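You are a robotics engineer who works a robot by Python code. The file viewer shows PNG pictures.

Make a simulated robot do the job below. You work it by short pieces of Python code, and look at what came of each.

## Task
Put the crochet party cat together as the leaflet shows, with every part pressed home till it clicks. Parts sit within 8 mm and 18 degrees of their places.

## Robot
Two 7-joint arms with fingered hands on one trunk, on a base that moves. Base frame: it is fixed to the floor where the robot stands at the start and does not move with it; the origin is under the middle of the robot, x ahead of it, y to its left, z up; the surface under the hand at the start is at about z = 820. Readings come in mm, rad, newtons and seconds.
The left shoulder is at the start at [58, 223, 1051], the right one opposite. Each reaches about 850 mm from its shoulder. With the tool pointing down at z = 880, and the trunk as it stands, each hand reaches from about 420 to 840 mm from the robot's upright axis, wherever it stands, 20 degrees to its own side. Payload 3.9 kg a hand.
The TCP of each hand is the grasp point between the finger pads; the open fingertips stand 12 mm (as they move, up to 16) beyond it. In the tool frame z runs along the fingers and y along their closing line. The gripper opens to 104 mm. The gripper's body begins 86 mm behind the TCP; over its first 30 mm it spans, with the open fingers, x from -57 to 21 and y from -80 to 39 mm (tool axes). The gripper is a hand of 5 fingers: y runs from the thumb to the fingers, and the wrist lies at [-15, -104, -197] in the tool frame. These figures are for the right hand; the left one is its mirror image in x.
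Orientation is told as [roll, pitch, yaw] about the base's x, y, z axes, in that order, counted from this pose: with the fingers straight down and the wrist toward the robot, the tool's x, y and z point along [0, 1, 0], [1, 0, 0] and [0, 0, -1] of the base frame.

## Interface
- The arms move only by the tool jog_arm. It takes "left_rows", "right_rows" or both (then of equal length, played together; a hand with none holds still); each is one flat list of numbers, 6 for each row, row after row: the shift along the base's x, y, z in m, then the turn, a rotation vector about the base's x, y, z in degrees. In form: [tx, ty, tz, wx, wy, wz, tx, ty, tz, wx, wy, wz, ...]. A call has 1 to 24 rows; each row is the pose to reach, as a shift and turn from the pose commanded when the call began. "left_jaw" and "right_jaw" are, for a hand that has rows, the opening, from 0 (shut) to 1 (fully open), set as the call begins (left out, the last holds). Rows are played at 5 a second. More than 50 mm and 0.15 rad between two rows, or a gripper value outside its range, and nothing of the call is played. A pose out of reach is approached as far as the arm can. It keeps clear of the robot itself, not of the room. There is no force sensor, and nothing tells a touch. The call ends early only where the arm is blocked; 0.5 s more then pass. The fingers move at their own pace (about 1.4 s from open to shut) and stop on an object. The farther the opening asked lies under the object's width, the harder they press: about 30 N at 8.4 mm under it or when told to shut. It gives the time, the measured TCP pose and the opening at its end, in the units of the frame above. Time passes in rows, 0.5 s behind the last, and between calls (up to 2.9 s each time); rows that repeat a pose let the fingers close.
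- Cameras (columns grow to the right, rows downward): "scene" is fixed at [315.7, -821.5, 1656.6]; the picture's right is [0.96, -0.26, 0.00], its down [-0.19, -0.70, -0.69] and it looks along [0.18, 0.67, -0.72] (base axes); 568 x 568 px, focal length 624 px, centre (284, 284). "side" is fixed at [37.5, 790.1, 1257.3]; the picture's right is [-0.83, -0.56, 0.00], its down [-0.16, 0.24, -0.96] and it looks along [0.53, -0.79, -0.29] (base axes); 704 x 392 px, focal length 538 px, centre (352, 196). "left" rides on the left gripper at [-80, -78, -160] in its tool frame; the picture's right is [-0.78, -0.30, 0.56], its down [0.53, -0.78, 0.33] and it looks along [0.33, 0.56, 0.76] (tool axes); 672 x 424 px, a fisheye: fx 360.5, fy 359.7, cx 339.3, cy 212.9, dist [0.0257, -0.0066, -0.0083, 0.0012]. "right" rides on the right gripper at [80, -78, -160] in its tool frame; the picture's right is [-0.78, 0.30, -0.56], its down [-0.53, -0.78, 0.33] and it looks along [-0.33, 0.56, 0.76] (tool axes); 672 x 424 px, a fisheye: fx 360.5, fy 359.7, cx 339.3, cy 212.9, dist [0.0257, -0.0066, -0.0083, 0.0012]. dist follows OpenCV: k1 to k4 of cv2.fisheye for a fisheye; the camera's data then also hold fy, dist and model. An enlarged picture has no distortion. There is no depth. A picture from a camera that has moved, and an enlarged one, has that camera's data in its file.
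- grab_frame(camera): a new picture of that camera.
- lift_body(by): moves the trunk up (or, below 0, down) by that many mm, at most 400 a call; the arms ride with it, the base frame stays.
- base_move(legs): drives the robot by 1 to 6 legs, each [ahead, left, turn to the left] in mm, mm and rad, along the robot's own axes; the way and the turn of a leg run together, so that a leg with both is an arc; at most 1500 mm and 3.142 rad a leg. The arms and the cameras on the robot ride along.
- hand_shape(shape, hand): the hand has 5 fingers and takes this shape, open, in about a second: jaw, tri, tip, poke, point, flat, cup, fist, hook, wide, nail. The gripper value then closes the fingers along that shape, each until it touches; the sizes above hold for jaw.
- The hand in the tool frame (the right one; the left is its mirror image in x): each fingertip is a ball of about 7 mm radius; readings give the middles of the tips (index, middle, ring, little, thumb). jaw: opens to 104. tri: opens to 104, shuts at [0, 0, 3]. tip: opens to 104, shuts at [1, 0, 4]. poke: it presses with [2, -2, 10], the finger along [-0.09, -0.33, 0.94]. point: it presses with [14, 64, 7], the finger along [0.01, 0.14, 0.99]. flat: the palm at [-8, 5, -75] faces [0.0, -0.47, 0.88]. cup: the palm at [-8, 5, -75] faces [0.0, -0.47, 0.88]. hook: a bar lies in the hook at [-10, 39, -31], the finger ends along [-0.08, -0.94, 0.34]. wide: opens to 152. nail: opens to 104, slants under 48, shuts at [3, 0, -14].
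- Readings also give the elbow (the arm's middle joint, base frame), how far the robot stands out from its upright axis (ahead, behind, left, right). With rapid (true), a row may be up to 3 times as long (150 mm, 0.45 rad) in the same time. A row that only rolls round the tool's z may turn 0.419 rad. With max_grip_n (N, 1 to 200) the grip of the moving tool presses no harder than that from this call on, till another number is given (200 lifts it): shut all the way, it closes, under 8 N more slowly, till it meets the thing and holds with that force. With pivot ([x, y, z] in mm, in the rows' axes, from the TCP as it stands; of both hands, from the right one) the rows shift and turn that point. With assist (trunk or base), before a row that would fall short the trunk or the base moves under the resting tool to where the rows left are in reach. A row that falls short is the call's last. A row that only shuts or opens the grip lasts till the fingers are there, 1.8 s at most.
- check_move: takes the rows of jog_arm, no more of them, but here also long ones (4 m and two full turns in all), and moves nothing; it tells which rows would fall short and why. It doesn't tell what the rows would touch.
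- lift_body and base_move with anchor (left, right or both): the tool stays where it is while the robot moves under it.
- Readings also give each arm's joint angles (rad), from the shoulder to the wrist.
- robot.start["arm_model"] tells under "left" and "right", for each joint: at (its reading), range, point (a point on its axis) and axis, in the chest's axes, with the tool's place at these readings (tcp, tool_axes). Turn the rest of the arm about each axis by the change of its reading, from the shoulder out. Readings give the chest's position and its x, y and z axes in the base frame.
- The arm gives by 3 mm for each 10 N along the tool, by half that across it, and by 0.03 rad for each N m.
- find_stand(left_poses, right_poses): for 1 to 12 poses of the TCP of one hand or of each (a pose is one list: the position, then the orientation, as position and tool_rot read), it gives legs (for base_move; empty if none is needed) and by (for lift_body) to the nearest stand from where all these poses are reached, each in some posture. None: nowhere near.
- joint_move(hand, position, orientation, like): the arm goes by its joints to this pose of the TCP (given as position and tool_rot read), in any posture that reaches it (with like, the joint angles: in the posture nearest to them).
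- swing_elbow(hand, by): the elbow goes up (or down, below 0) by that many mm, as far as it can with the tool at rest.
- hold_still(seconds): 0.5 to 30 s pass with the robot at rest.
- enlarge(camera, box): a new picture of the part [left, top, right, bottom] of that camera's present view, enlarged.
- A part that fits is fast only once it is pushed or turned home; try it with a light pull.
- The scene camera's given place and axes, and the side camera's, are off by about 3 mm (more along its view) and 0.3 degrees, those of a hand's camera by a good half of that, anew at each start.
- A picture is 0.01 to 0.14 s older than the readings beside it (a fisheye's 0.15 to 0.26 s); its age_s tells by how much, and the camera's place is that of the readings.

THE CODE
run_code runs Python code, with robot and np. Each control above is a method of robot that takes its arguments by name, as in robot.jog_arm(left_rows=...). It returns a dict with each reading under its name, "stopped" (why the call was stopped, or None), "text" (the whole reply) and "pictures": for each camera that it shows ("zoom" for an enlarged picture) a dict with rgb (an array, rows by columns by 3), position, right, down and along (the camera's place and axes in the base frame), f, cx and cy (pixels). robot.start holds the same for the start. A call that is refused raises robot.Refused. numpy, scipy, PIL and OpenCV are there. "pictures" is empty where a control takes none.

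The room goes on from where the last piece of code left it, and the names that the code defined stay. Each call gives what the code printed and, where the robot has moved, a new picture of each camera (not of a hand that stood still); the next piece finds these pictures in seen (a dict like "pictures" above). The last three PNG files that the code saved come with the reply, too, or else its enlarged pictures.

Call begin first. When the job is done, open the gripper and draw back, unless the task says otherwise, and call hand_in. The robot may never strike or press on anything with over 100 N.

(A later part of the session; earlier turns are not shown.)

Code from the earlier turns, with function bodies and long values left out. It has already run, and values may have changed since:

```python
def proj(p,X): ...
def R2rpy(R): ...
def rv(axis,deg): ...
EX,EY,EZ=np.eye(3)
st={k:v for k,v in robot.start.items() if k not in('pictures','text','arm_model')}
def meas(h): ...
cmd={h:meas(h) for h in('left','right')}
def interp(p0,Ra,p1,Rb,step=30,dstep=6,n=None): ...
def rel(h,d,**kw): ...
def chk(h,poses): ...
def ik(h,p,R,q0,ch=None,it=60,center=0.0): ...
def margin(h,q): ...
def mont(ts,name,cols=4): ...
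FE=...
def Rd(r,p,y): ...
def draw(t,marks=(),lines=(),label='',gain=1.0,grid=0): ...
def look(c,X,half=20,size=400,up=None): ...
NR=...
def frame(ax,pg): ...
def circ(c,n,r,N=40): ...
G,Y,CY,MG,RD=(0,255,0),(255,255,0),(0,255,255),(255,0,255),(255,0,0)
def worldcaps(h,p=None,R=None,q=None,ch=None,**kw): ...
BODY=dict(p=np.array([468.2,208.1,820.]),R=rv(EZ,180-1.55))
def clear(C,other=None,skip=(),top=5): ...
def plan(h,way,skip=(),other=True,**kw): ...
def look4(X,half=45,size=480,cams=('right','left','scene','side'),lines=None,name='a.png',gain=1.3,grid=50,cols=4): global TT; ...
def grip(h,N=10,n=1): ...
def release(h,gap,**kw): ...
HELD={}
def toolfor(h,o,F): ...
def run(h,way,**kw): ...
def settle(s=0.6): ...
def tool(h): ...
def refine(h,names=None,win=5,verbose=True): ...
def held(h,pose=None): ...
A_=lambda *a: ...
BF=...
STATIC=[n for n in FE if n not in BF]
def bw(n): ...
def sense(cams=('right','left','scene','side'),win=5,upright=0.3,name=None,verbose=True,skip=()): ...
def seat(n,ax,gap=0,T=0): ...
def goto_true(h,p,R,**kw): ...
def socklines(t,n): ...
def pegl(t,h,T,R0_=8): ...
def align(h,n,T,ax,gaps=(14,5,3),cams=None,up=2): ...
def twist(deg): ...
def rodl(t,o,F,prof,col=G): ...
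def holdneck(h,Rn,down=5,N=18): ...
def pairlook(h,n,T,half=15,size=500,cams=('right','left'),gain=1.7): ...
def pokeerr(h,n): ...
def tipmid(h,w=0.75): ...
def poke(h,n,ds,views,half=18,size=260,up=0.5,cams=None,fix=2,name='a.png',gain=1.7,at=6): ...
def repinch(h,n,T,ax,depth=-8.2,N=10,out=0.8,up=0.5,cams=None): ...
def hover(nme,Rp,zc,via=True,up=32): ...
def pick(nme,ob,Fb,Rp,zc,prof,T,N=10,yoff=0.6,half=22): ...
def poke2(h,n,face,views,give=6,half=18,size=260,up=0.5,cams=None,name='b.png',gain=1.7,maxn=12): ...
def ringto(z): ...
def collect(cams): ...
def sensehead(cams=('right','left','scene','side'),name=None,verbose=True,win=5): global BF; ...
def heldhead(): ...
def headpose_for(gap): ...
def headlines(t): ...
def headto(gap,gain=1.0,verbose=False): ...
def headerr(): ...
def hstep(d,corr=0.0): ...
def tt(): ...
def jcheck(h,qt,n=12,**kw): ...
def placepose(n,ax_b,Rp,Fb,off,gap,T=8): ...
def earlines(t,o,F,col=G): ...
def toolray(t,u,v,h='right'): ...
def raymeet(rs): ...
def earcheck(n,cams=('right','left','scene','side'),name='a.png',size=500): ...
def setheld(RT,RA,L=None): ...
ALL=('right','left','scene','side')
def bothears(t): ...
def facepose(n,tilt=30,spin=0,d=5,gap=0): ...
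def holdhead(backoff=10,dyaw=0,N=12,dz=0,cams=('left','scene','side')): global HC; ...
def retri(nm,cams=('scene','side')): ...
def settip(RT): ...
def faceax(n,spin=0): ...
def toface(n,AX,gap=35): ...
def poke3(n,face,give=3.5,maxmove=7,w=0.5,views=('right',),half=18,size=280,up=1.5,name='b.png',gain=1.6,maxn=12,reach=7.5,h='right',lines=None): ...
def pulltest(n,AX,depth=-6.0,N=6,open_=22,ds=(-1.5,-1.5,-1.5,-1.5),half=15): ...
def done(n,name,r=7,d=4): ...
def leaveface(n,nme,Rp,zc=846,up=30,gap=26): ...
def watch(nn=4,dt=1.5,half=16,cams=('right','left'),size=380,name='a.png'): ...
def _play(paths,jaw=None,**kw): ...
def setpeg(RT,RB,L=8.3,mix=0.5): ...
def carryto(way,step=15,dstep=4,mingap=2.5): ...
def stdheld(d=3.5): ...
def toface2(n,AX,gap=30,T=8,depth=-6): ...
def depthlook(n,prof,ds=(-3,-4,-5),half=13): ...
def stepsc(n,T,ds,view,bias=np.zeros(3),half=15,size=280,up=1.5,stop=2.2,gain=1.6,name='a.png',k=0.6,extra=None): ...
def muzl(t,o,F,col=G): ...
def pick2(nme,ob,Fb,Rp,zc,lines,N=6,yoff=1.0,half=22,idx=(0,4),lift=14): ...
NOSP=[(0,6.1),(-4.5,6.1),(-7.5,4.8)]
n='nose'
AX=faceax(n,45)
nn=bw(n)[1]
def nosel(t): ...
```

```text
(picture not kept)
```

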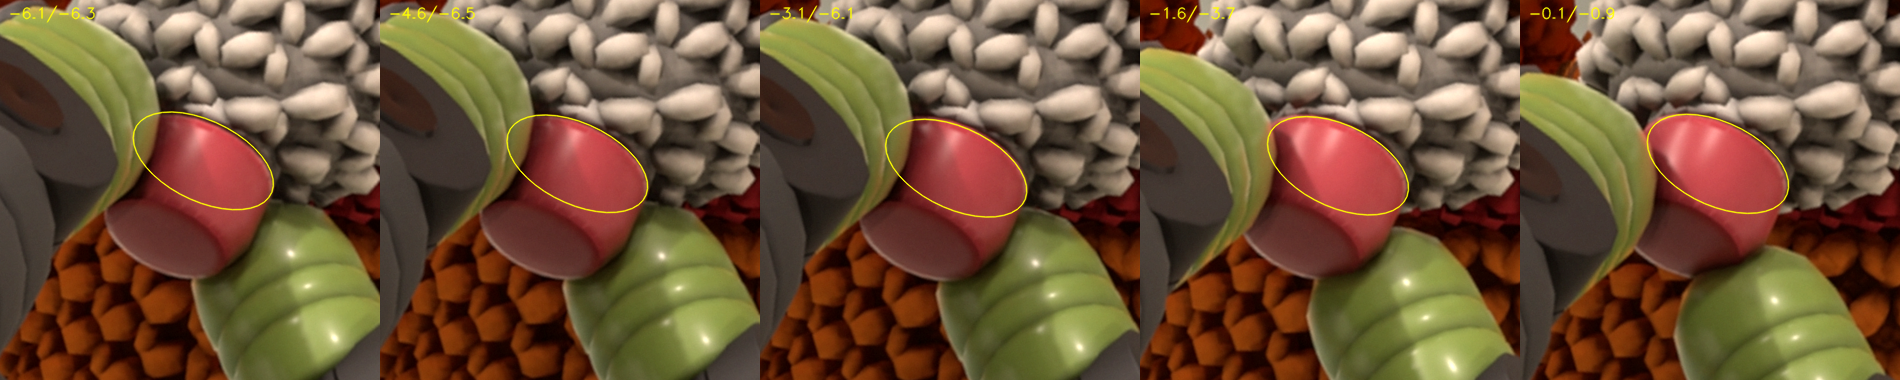

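```python
release('right',28);done('nose','nose',r=6.2,d=3.5);nn=bw('nose')[1];rel('right',nn*25,step=6);settle()
p,R=toolfor('right',*seat('nose',BODY['R']@faceax('nose',10),35,8));run('right',[(p+[0,0,5],R)],step=12,dstep=4);settle()
sense(cams=ALL,upright=1.5)
s_=bw('headtop')[0];oc=worldcaps('left');q0=np.array(st['right_joint angles'])
for roll in (-30,-15,0,15):
  for psi in (60,80,100,115):
    R=Rd(roll,0,psi);p=s_+[0,0,12]-3.7*R[:,2]
    q=q0.copy();ok=True
    for pp,RR in interp(*cmd['right'],p,R,25,10): q,ok=ik('right',pp,RR,q,it=15)
    print(roll,psi,ok,'%.2f'%margin('right',q),clear(worldcaps('right',p,R,q),oc,(),8)[:4],chk('right',[(p+[0,0,40],R),(p,R)]).split('\n')[0][:60])
```

```text
seen right:headtop left:headtop scene:headtop +1 static
body [474.61 218.29 820.61] rpy [ -0.     0.   -68.96] moved [ 0.1  -0.25 -0.17  0.01  0.    0.  ] {'right': [0.81, -0.9, 1.04], 'left': [-0.38, 1.35, -1.75]}
-30 60 True 0.08 [(5.1, 'cat_earL', 't0'), (5.3, 'cat_earR', 'th'), (7.6, 'cat_head', 't0'), (28.6, 'cat_eyeR', 't4')] every row is in reach
-30 80 True 0.26 [(8.4, 'cat_head', 't0'), (11.3, 'cat_earL', 't0'), (12.1, 'cat_earR', 'th'), (27.6, 'cat_eyeR', 't4')] every row is in reach
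-30 100 True 0.39 [(9.4, 'cat_head', 't0'), (17.4, 'cat_earL', 't0'), (18.4, 'cat_earR', 't4'), (29.0, 'cat_eyeR', 't4')] every row is in reach
-30 115 True 0.41 [(9.5, 'cat_head', 't0'), (20.1, 'cat_earR', 't0'), (20.5, 'cat_earL', 't4'), (30.1, 'cat_eyeL', 't4')] every row is in reach
-15 60 True 0.21 [(5.1, 'cat_earL', 't0'), (5.9, 'cat_earR', 't4'), (7.5, 'cat_head', 't0'), (28.5, 'cat_eyeR', 't4')] every row is in reach
-15 80 True 0.31 [(8.4, 'cat_head', 't0'), (11.3, 'cat_earL', 't0'), (12.4, 'cat_earR', 't4'), (27.5, 'cat_eyeR', 't4')] every row is in reach
-15 100 True 0.32 [(9.3, 'cat_head', 't0'), (17.4, 'cat_earL', 't0'), (18.6, 'cat_earR', 't4'), (29.1, 'cat_eyeR', 't4')] every row is in reach
-15 115 True 0.28 [(9.5, 'cat_head', 't0'), (19.9, 'cat_earR', 't0'), (20.3, 'cat_earL', 't4'), (29.9, 'cat_eyeL', 't4')] every row is in reach
0 60 True 0.30 [(5.2, 'cat_earL', 't0'), (6.1, 'cat_earR', 't4'), (7.4, 'cat_head', 't0'), (28.3, 'cat_eyeR', 't4')] every row is in reach
0 80 True 0.29 [(8.3, 'cat_head', 't0'), (11.4, 'cat_earL', 't0'), (12.5, 'cat_earR', 't4'), (27.5, 'cat_eyeR', 't4')] every row is in reach
0 100 True 0.19 [(9.2, 'cat_head', 't0'), (17.5, 'cat_earL', 't0'), (18.8, 'cat_earR', 't4'), (29.1, 'cat_eyeR', 't4')] every row is in reach
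0 115 True 0.05 [(9.4, 'cat_head', 't0'), (19.8, 'cat_earR', 't0'), (20.1, 'cat_earL', 't4'), (29.8, 'cat_eyeL', 't4')] every row is in reach
15 60 True 0.34 [(5.3, 'cat_earL', 't0'), (6.2, 'cat_earR', 't4'), (7.4, 'cat_head', 't0'), (28.1, 'cat_eyeR', 't4')] every row is in reach
15 80 True 0.21 [(8.3, 'cat_head', 't0'), (10.6, 'cat_earL', 'f2'), (12.7, 'cat_earR', 't4'), (27.3, 'cat_eyeR', 't4')] every row is in reach
15 100 False 0.00 [(9.2, 'cat_head', 't0'), (14.1, 'cat_earL', 'f2'), (18.9, 'cat_earR', 't4'), (29.0, 'cat_eyeR', 't4')] right hand would fall short: row 1, 2 (row 1: joint 2 at its
15 115 False 0.00 [(9.3, 'cat_head', 't0'), (15.3, 'cat_earL', 'f2'), (19.7, 'cat_earR', 't0'), (29.5, 'cat_eyeL', 't4')] right hand would fall short: row 1, 2 (row 1: the arm is str
at 2081 s; pictures: scene, right, side, z.png
```

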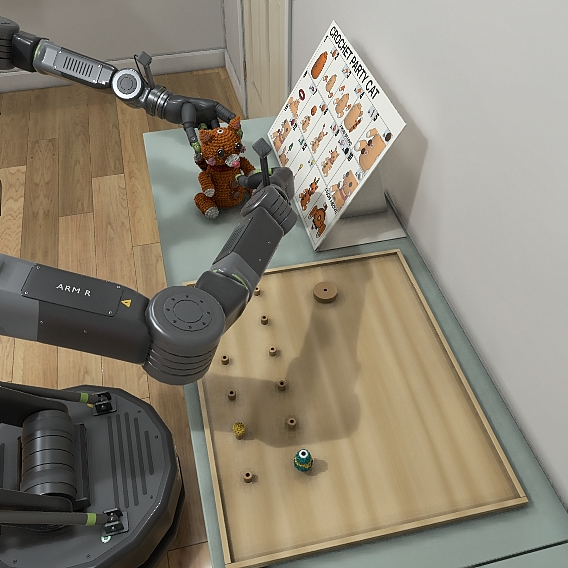

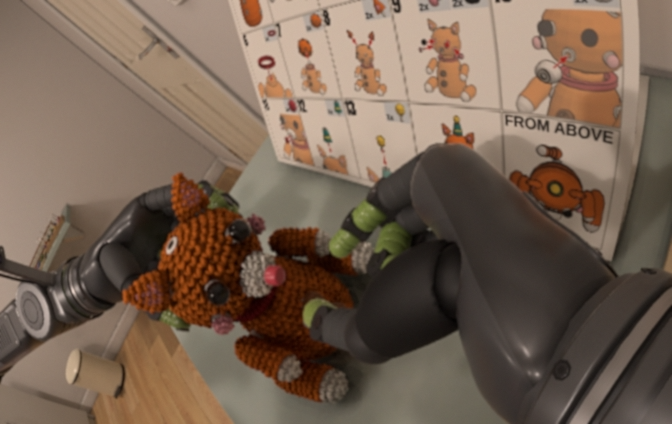

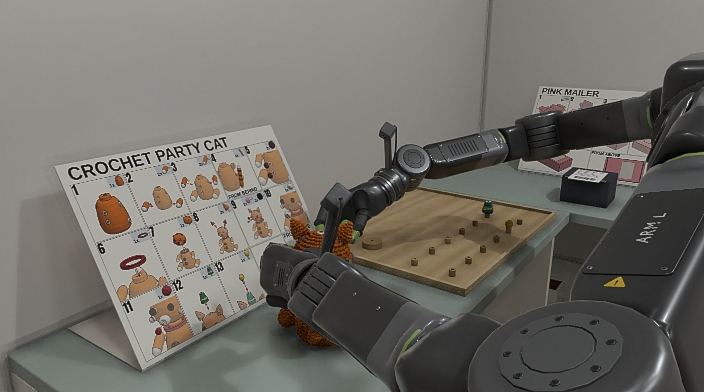

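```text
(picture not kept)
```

```python
Rp=Rd(-25,0,0);release('right',44)
pp=A_(456.15,-423.4,853)-3.7*Rp[:,2];c0,Ra=cmd['right']
way=[(c0+bw('nose')[1]*30+[0,0,10],Ra),([490,-80,985],Rd(15,0,10)),(pp+[0,0,100],Rp),(pp+[0,0,45],Rp)]
plan('right',way);run('right',way);settle();refine('right')
HATP=[(0,13),(-8,11.5),(-20,8),(-28,6)]
ob=A_(456.15,-423.4,841.7);Fb=frame(-Rp[:,1],-EZ)
look4(ob+[0,0,12],half=26,size=520,gain=1.5,cams=('right','scene','side'),lines=lambda t:rodl(t,ob,Fb,HATP));
```

```text
right [521.29 101.15 944.63] ik True mg 0.75 [(49.5, 'cat_nose', 't0'), (53.6, 'cat_muz', 't0'), (62.6, 'cat_eyeR', 't4'), (64.1, 'cat_eyeL', 't0')]
right [490. -80. 985.] ik True mg 0.47 [(79.7, 'cat_nose', 't0'), (79.9, 'leaflet', 'palm'), (85.1, 'cat_muz', 't0'), (96.1, 'cat_eyeR', 't4')]
right [ 456.15 -421.84  956.35] ik True mg 0.07 [(78.7, 'hat', 't0'), (108.0, 'pom', 't4'), (119.4, 'tray', 't0'), (125.4, 'table', 't0')]
right [ 456.15 -421.84  901.35] ik True mg 0.04 [(28.3, 'hat', 't0'), (64.4, 'tray', 't0'), (70.4, 'table', 't0'), (85.2, 'pom', 't4')]
every row is in reach
refine right ['hat'] dx [ 0.54 -0.17  0.47 -0.03 -0.1  -0.01] res [0.04]
at 2088 s; pictures: scene, right, side, a.png
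```

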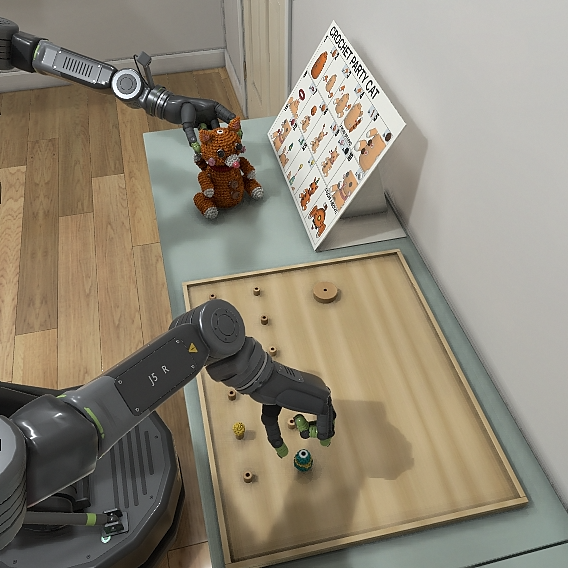

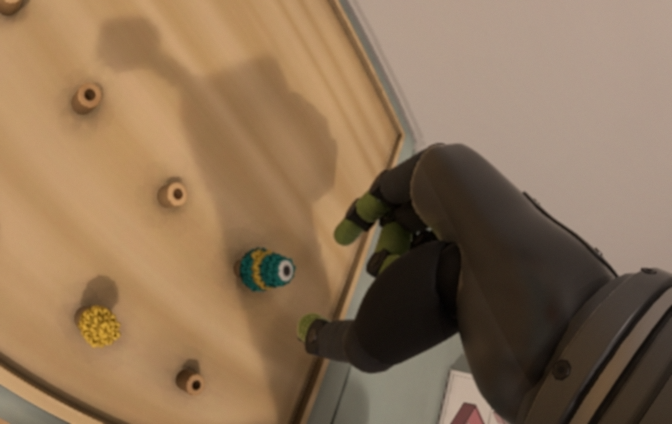

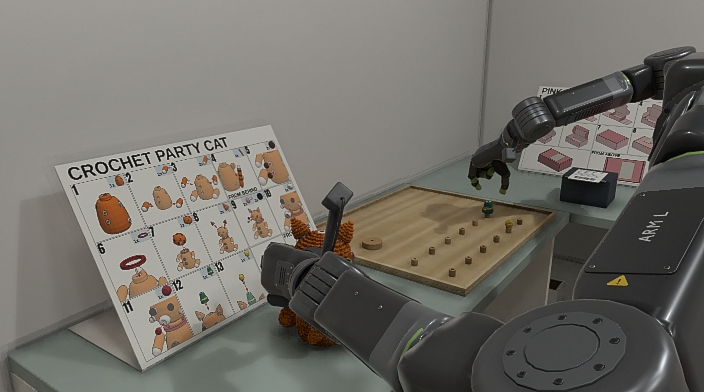

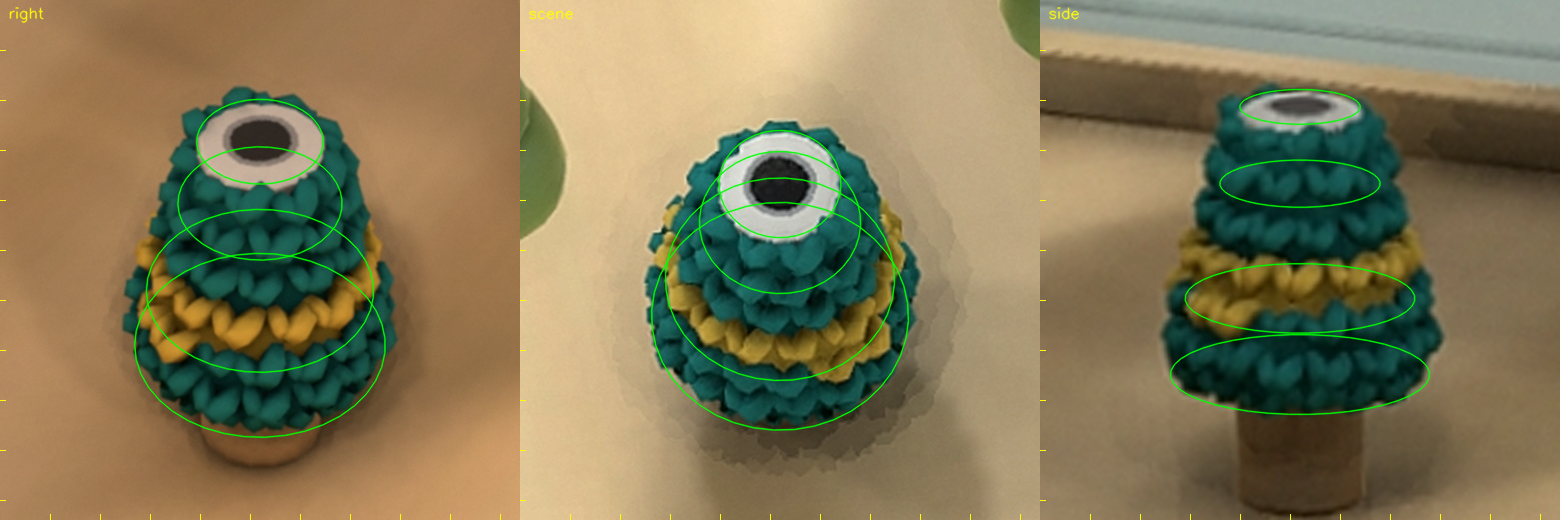

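```python
print(st['right_joint angles'],margin('right',np.array(st['right_joint angles'])))
HATP=[(0,13),(-10,12),(-28,6)]
def hatl(t,o,F): return rodl(t,o,F,HATP)+[(circ(o-28*F[:,1],F[:,1],3),G)]
pp=A_(ob[0],ob[1],851.5)-3.7*Rp[:,2]+Rp[:,1];print(chk('right',[(pp,Rp)]).split('\n')[0])
pick2('hat',ob,Fb,Rp,851.5,hatl,N=7,yoff=1.0,half=30,lift=18)
print(HELD['right'],STATIC)
```

```text
[1.937, 1.307, -2.175, 2.063, 0.693, -1.14, 0.902] 0.39063000000000025
every row is in reach
final err [-0.57  0.89  0.6 ]
right gap 24.6 [[-0.5, 19.5, 3.9], [-8.1, -3.8, -53.5], [-24.5, -6.8, -62.0], [-36.9, -7.8, -67.4], [0.4, -17.9, 1.7]]
right gap 24.7 [[0.9, 17.9, 3.7], [-7.6, -2.4, -59.1], [-24.8, -5.3, -65.3], [-36.5, -6.0, -69.9], [-0.2, -18.6, 3.9]]
24.7 [[0.9, 17.9, 3.7], [-7.6, -2.4, -59.1], [-24.8, -5.3, -65.3], [-36.5, -6.0, -69.9], [-0.2, -18.6, 3.9]]
(array([ 3.59, -0.44, 13.51]), array([[ 0.  ,  0.42, -0.91],
       [-1.  , -0.  , -0.  ],
       [-0.  ,  0.91,  0.42]])) []
at 2103 s; pictures: scene, right, side, b.png, a.png
```

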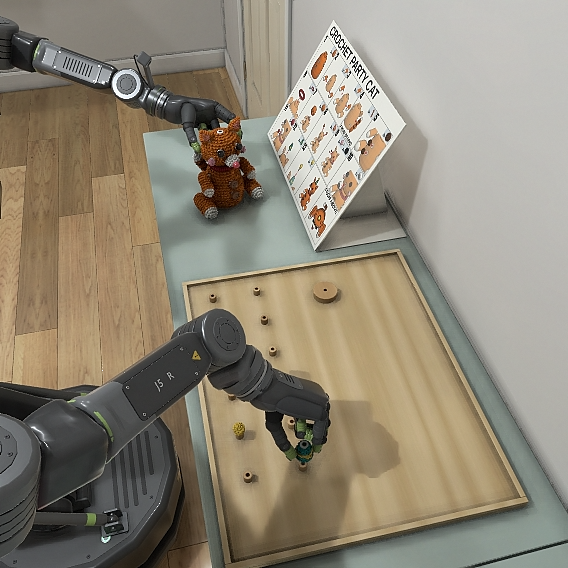

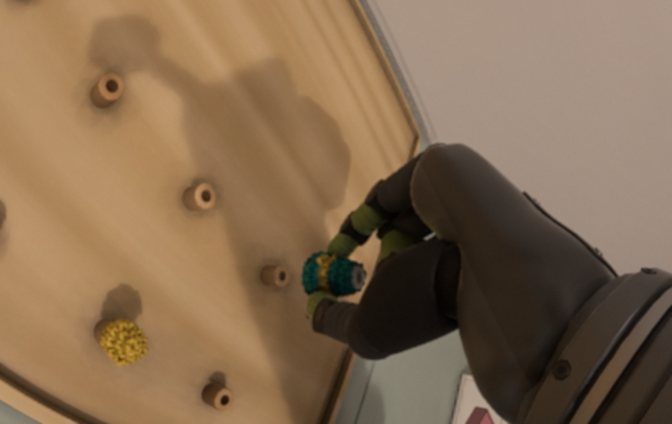

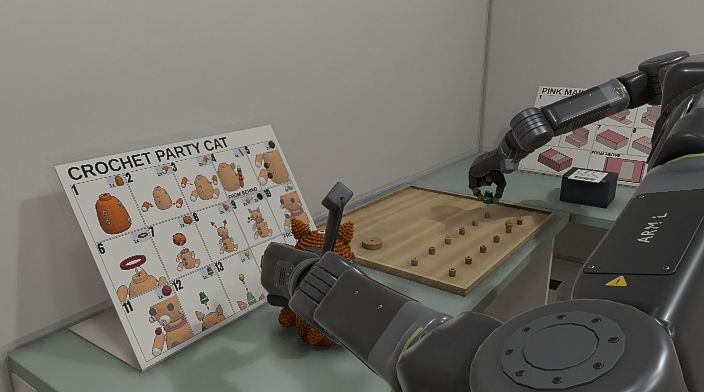

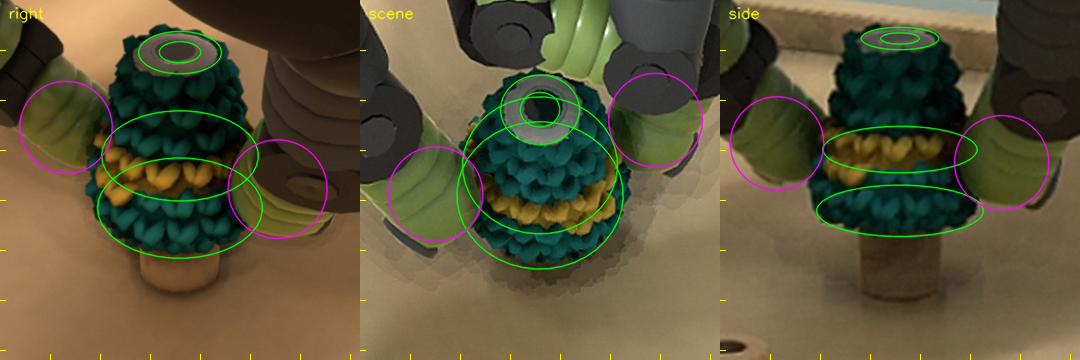

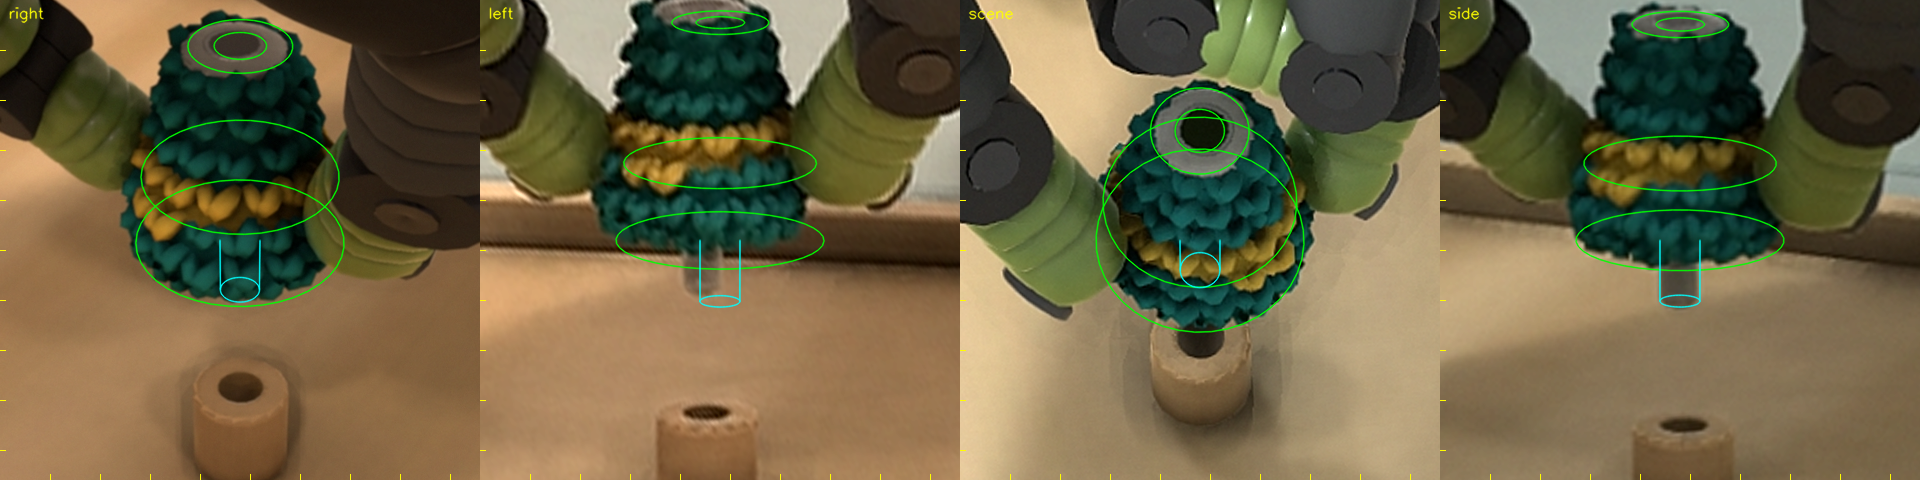

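```python
n='headtop';PSI=102
AX=BODY['R'].T@(-Rd(-25,0,PSI)[:,1])
p,R=toolfor('right',*seat(n,BODY['R']@AX,45,8));print(p,np.degrees(R2rpy(R)))
c0,Ra=cmd['right']
way=[(c0+[0,10,50],Ra),([480,-250,980],Rd(-25,0,25)),([480,-20,1050],Rd(-25,0,65)),(p+[0,-70,15],Rd(-25,0,90)),(p,R)]
p2,R2=toolfor('right',*seat(n,BODY['R']@AX,-8,8))
qe=plan('right',way+[(p2,R2)]);print(qe)
```

```text
[ 472.12  218.18 1054.69] [-24.99  -0.02 102.15]
right [ 456.84 -410.96  928.85] ik True mg 0.42 [(58.1, 'tray', 't4'), (64.1, 'table', 't4'), (83.8, 'pom', 'th'), (107.1, 'rim', 't4')]
right [ 480. -250.  980.] ik True mg 0.34 [(96.9, 'pom', 't4'), (98.7, 'tray', 't4'), (104.7, 'table', 't4'), (132.2, 'rim', 't4')]
right [ 480.  -20. 1050.] ik True mg 0.34 [(149.5, 'tray', 't4'), (155.5, 'table', 't4'), (176.9, 'cat_eyeR', 'f0'), (178.3, 'pom', 't4')]
right [ 472.12  148.18 1069.69] ik True mg 0.56 [(67.9, 'cat_earR', 'f0'), (82.0, 'cat_head', 't0'), (86.5, 'cat_earL', 't0'), (90.3, 'cat_eyeR', 't0')]
right [ 472.12  218.18 1054.69] ik True mg 0.37 [(49.7, 'cat_earR', 't4'), (51.5, 'cat_earL', 't0'), (57.9, 'cat_head', 't4'), (76.9, 'OTHER', 'f0')]
right [ 472.12  218.18 1001.69] ik True mg 0.37 [(6.7, 'cat_head', 't4'), (15.7, 'cat_earR', 't4'), (18.1, 'cat_earL', 't0'), (28.3, 'cat_eyeR', 't4')]
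every row is in reach
[ 1.79 -0.03 -1.67  1.36  1.65 -0.74 -0.51]
at 2103 s; pictures: scene, side
```

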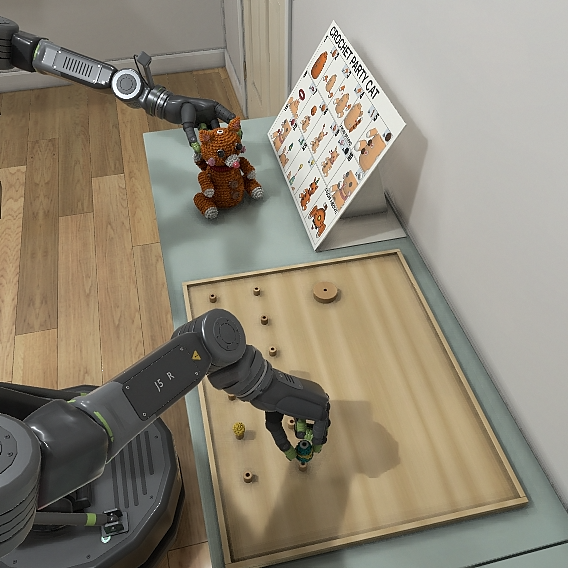

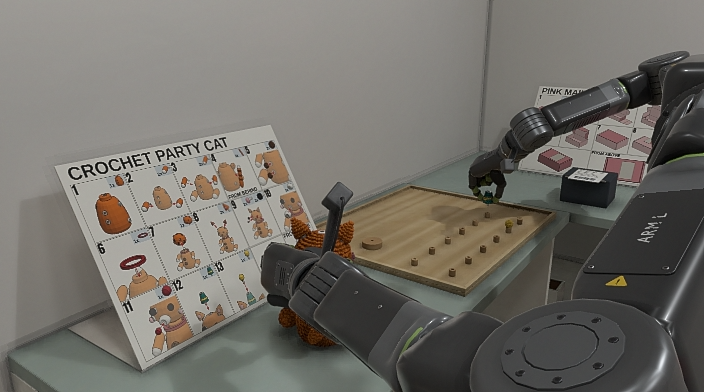

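```python
carryto(way,mingap=14);settle();sense(cams=ALL,upright=1.5)
o2,F2=held('right');look4(o2-8*F2[:,1],half=28,size=480,gain=1.6,cams=ALL,lines=lambda t:hatl(t,o2,F2)+pegl(t,'right',8,8));
```

```text
24.7 [0.9, 17.9, 3.7] [-0.2, -18.6, 3.9]
24.7 [0.9, 17.9, 3.7] [-0.2, -18.6, 3.9]
24.5 [0.9, 17.9, 3.7] [0.4, -16.7, 1.5]
24.5 [0.9, 17.9, 3.7] [0.4, -16.7, 1.5]
24.2 [0.9, 17.9, 3.7] [-1.1, -16.5, 2.0]
seen right:headtop left:headtop scene:headtop +0 static
body [474.53 217.66 821.5 ] rpy [  0.     0.01 -68.96] moved [-0.08 -0.62  0.89  0.01 -0.   -0.  ] {'right': [0.99, -0.2, -1.46], 'left': [-0.86, 2.68, -0.67]}
at 2117 s; pictures: scene, right, side, z.png, a.png
```

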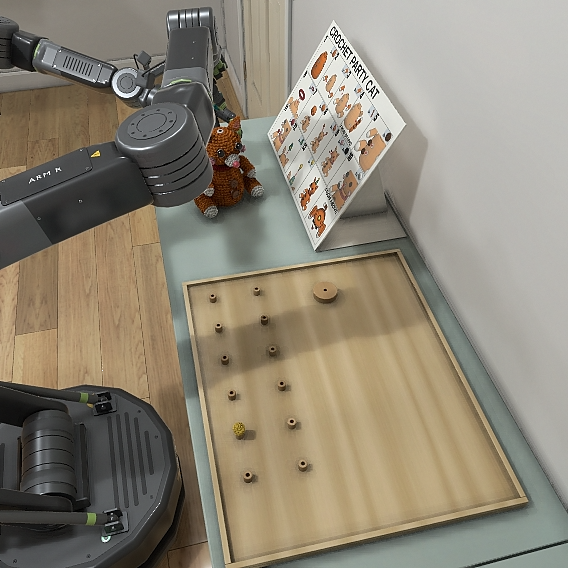

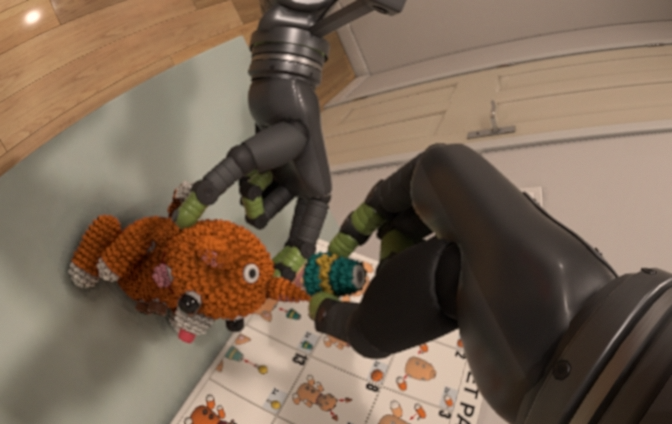

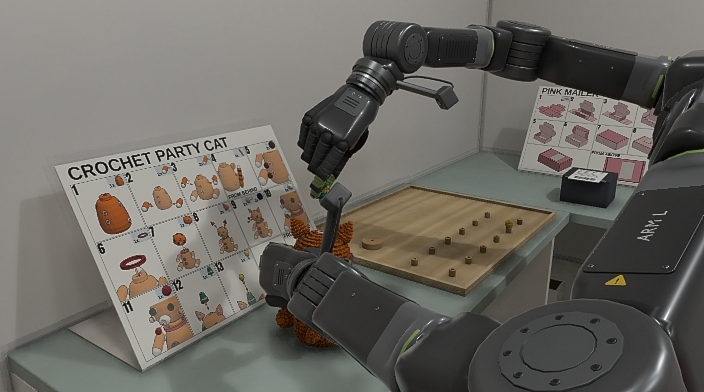

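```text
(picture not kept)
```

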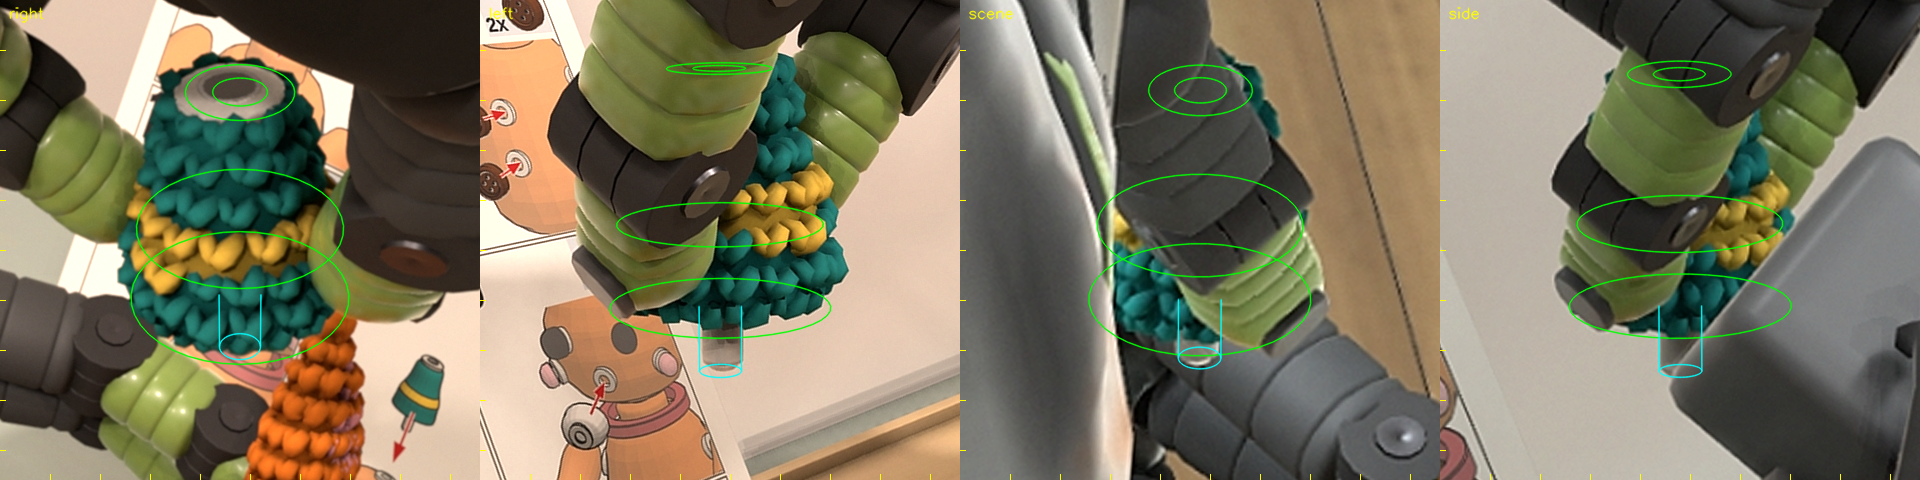

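```python
look4(o2-8*F2[:,1],half=24,size=760,gain=1.6,cams=('right','left','scene'),cols=3);
print({c:(proj(t,o2+8*F2[:,1]).round(),proj(t,o2-28*F2[:,1]).round()) for c,t in TT.items()})
```

```text
{'right': (array([380., 577.]), array([380., 106.])), 'left': (array([381., 622.]), array([379.,  63.])), 'scene': (array([379., 598.]), array([381., 103.]))}
at 2117 s; pictures: none, as the robot has not moved
```

View /workdir/runs/start0/a.png

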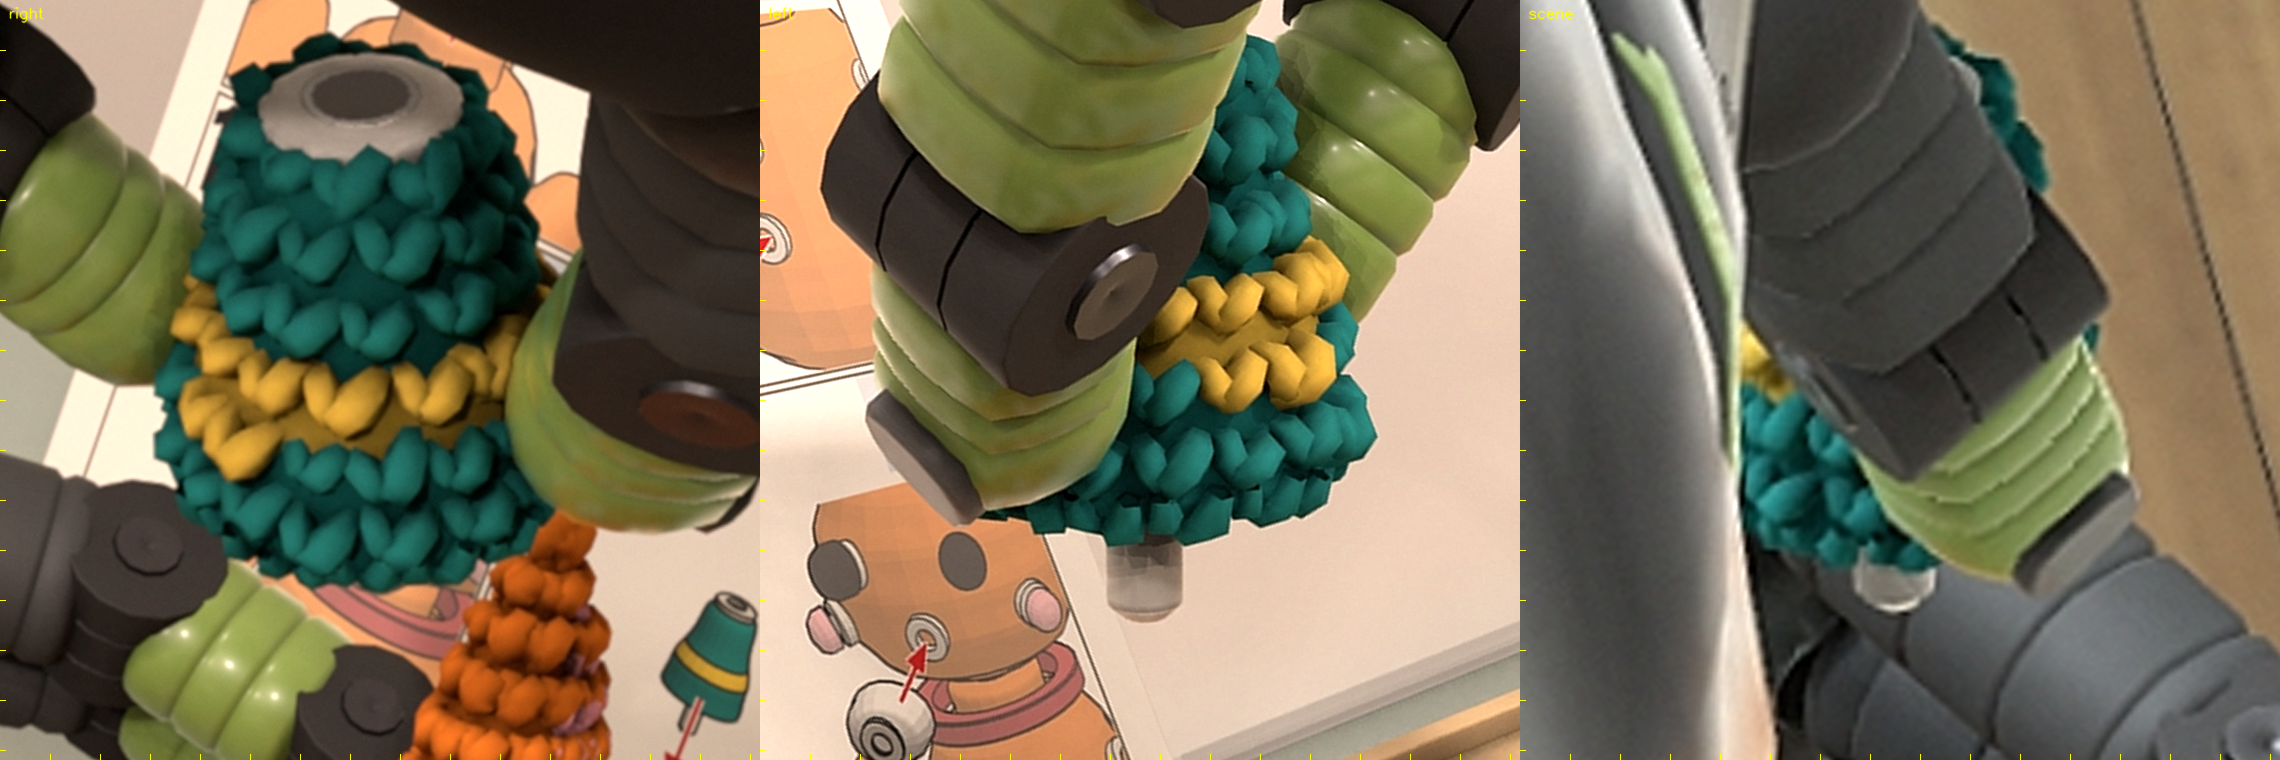

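```python
settip([toolray(TT['left'],385,612),toolray(TT['scene'],376,596),toolray(TT['right'],364,567)])
p,R=toolfor('right',*seat(n,BODY['R']@AX,22,8));goto_true('right',p,R,step=8,dstep=3);settle();sense(cams=ALL,upright=1.5)
align('right',n,8,AX,gaps=(14,),cams=ALL,up=1.5)
o2,F2=held('right')
look4(bw(n)[0]+[0,0,12],half=24,size=480,gain=1.6,cams=ALL,lines=lambda t:socklines(t,n)+pegl(t,'right',8,8)+hatl(t,o2,F2)[:1]);
```

```text
tip [ 7.06  0.   20.08] was [ 6.97 -0.44 20.76] [0.29 0.6  0.55]
seen right:headtop left:headtop scene:headtop +0 static
body [474.44 217.66 821.48] rpy [  0.    -0.   -68.96] moved [-0.08 -0.01 -0.01 -0.01 -0.    0.  ] {'right': [0.58, -0.32, -0.15], 'left': [-0.98, 2.66, -0.71]}
gap 13.14 lateral [ 0.3  -0.08 -0.  ] angle 0.4 ax in body [ 0.99 -0.16 -0.  ]
at 2120 s; pictures: scene, right, side, z.png, a.png
```

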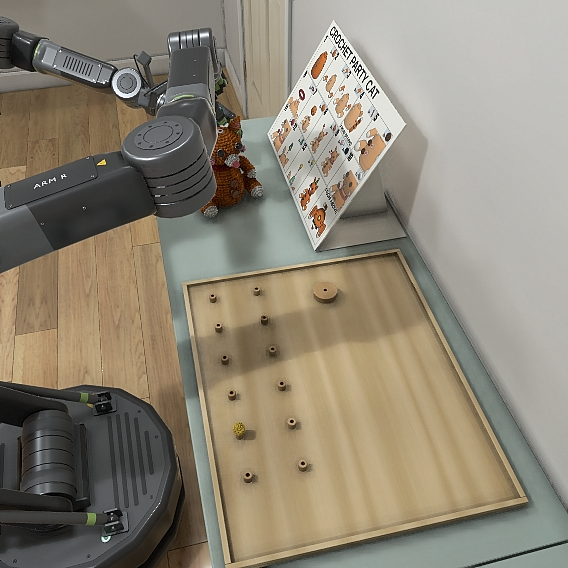

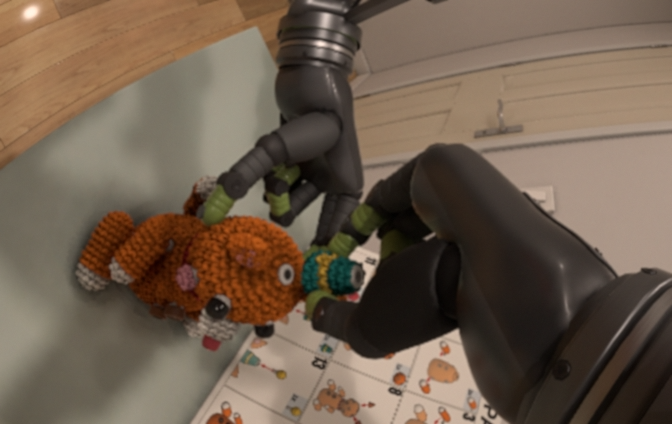

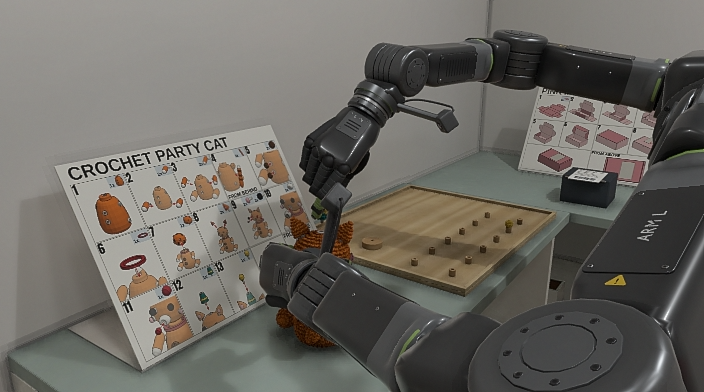

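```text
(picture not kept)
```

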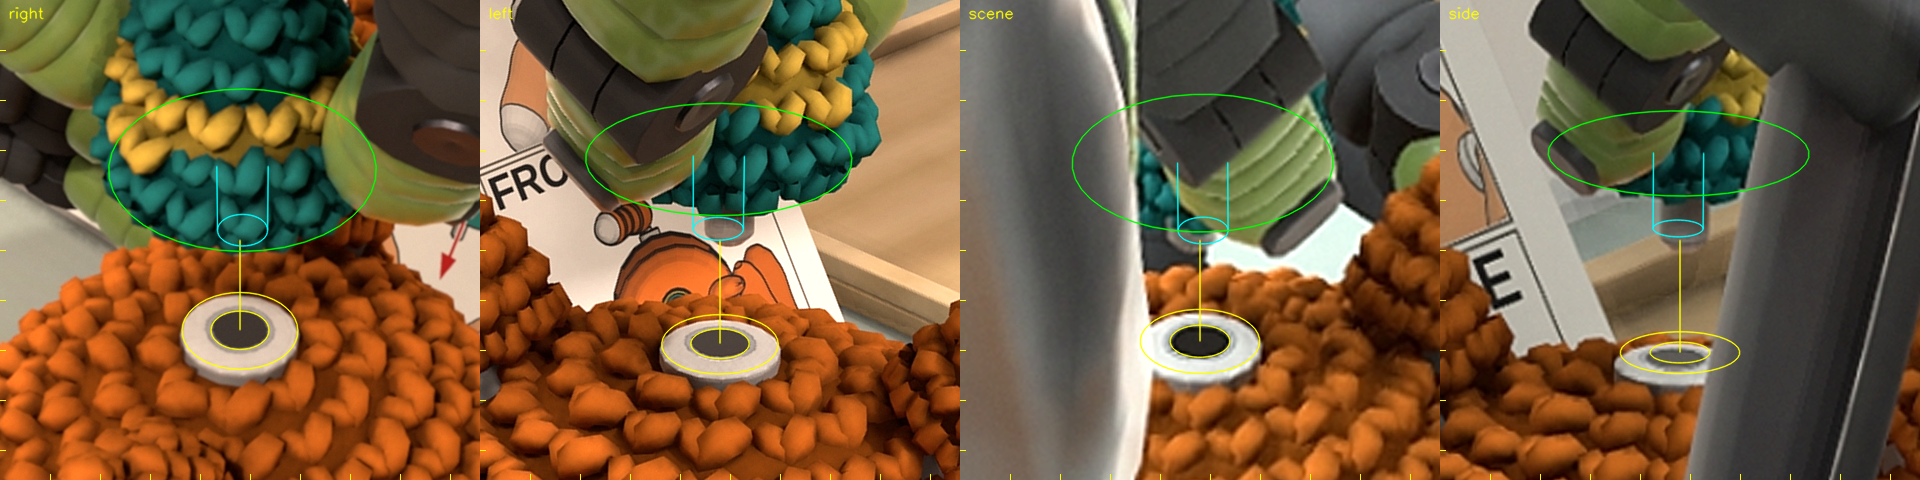

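```python
settip([toolray(TT['left'],249,235),toolray(TT['scene'],232,239),toolray(TT['side'],248,232),toolray(TT['right'],236,235)])
align('right',n,8,AX,gaps=(7,3),cams=ALL,up=1.5)
o2,F2=held('right')
look4(bw(n)[0]+[0,0,5],half=18,size=480,gain=1.6,cams=ALL,lines=lambda t:socklines(t,n)+pegl(t,'right',8,8)+hatl(t,o2,F2)[:1]);
```

```text
tip [ 8.22  0.01 19.88] was [ 7.06  0.   20.08] [0.12 0.37 0.11 0.38]
gap 7.61 lateral [-0.77 -0.16  0.  ] angle 0.3 ax in body [ 0.99 -0.16 -0.  ]
gap 4.77 lateral [-1.74 -1.1   0.  ] angle 0.2 ax in body [ 0.99 -0.16  0.  ]
at 2122 s; pictures: scene, right, side, z.png, a.png
```

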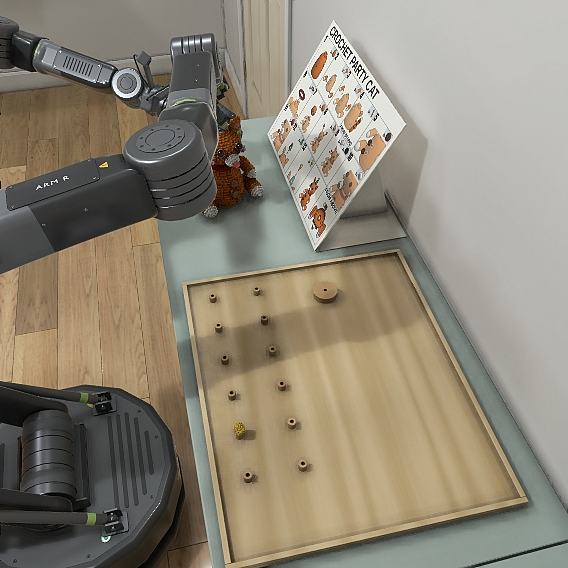

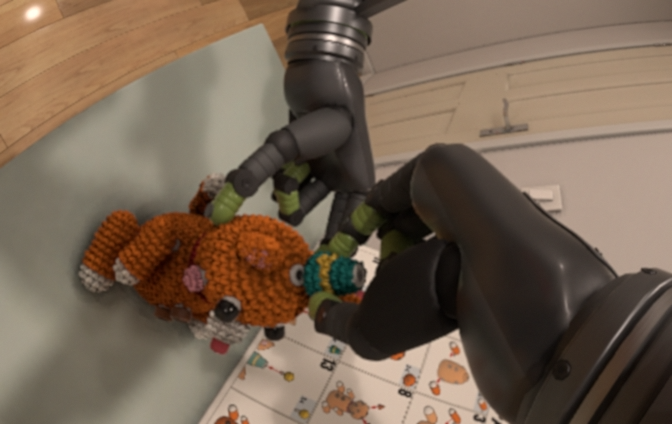

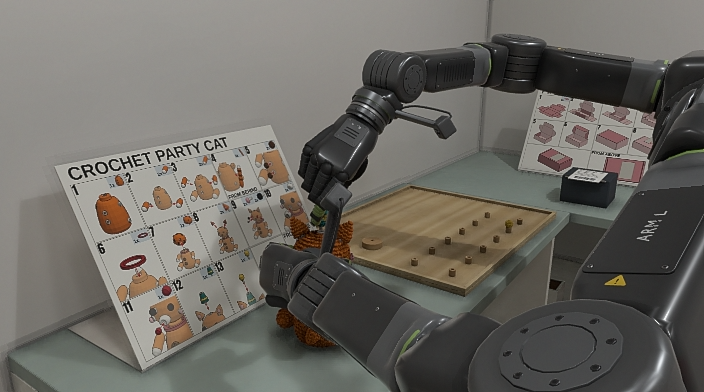

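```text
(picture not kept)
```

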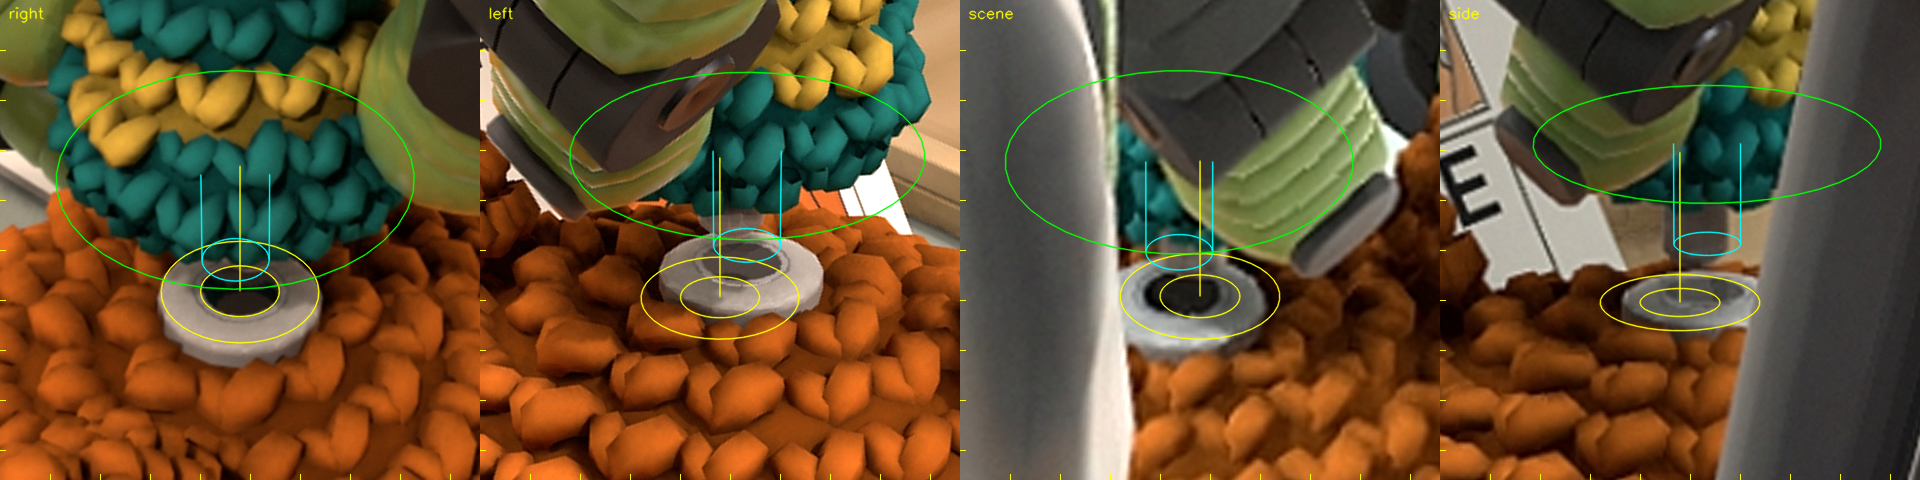

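```python
BODY['p']=A_(474.44,217.66,821.48);BODY['R']=rv(EZ,-68.96)
for k_ in BF: FE[k_],NR[k_]=bw(k_)
def vsteps(n,ds,views=('left','side','right'),half=20,size=270,dz=6,T=8,stop=2.5,lat=np.zeros(3),name='a.png',gain=1.7):
    h='right';ts=[];s0=bw(n)[0];refine(h,[]);c0_=cmd[h][0].copy();t0_=tool(h)[0].copy();o_,F_=held(h);g0=(o_+T*F_[:,1]-s0)[2];l0=meas('left')[0].copy()
    for i,d in enumerate(ds):
        rel(h,A_(0,0,-d)+(lat if i==0 else 0),step=2);settle(0.5);refine(h,[]);refine('left',[])
        o_,F_=held(h);e_=o_+T*F_[:,1]-s0;gc=g0+(cmd[h][0]-c0_)[2]
        print('cmd %.1f gap %.2f lag %.2f'%(gc,e_[2],e_[2]-gc),'lat',e_[:2],'left',meas('left')[0]-l0,'grip',st[h+'_finger_gap'])
        ts.append([draw(t,gain=gain,label='%.1f/%.1f'%(gc,e_[2]),lines=socklines(t,n)[:1]) for t in [look(v,s0+[0,0,dz],half,size,EZ) for v in views] if t is not None])
        if d>0 and e_[2]-gc>stop: print('resisting');break
    mont([r[j] for j in range(len(ts[0])) for r in ts],name,len(ts))
vsteps(n,[1.5,1.5,1.5,1.5,1.5,1.5],stop=2.0)
```

```text
cmd 1.8 gap 1.98 lag 0.17 lat [-0.93  1.37] left [-0.1  0.1  0. ] grip 24.7
cmd 0.3 gap -0.15 lag -0.46 lat [0.38 1.24] left [-0.1  0.1  0. ] grip 24.7
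cmd -1.2 gap -1.02 lag 0.17 lat [-0.14  1.92] left [-0.2  0.2  0. ] grip 24.7
cmd -2.7 gap -2.09 lag 0.59 lat [0.01 1.53] left [-0.1  0.1  0.1] grip 24.7
cmd -4.2 gap -3.37 lag 0.82 lat [0.61 1.07] left [ 0.3 -0.1 -0.2] grip 24.1
cmd -5.7 gap -5.31 lag 0.38 lat [-0.64  0.86] left [ 0.1  0.  -0.1] grip 24.1
at 2128 s; pictures: scene, right, side, a.png
```

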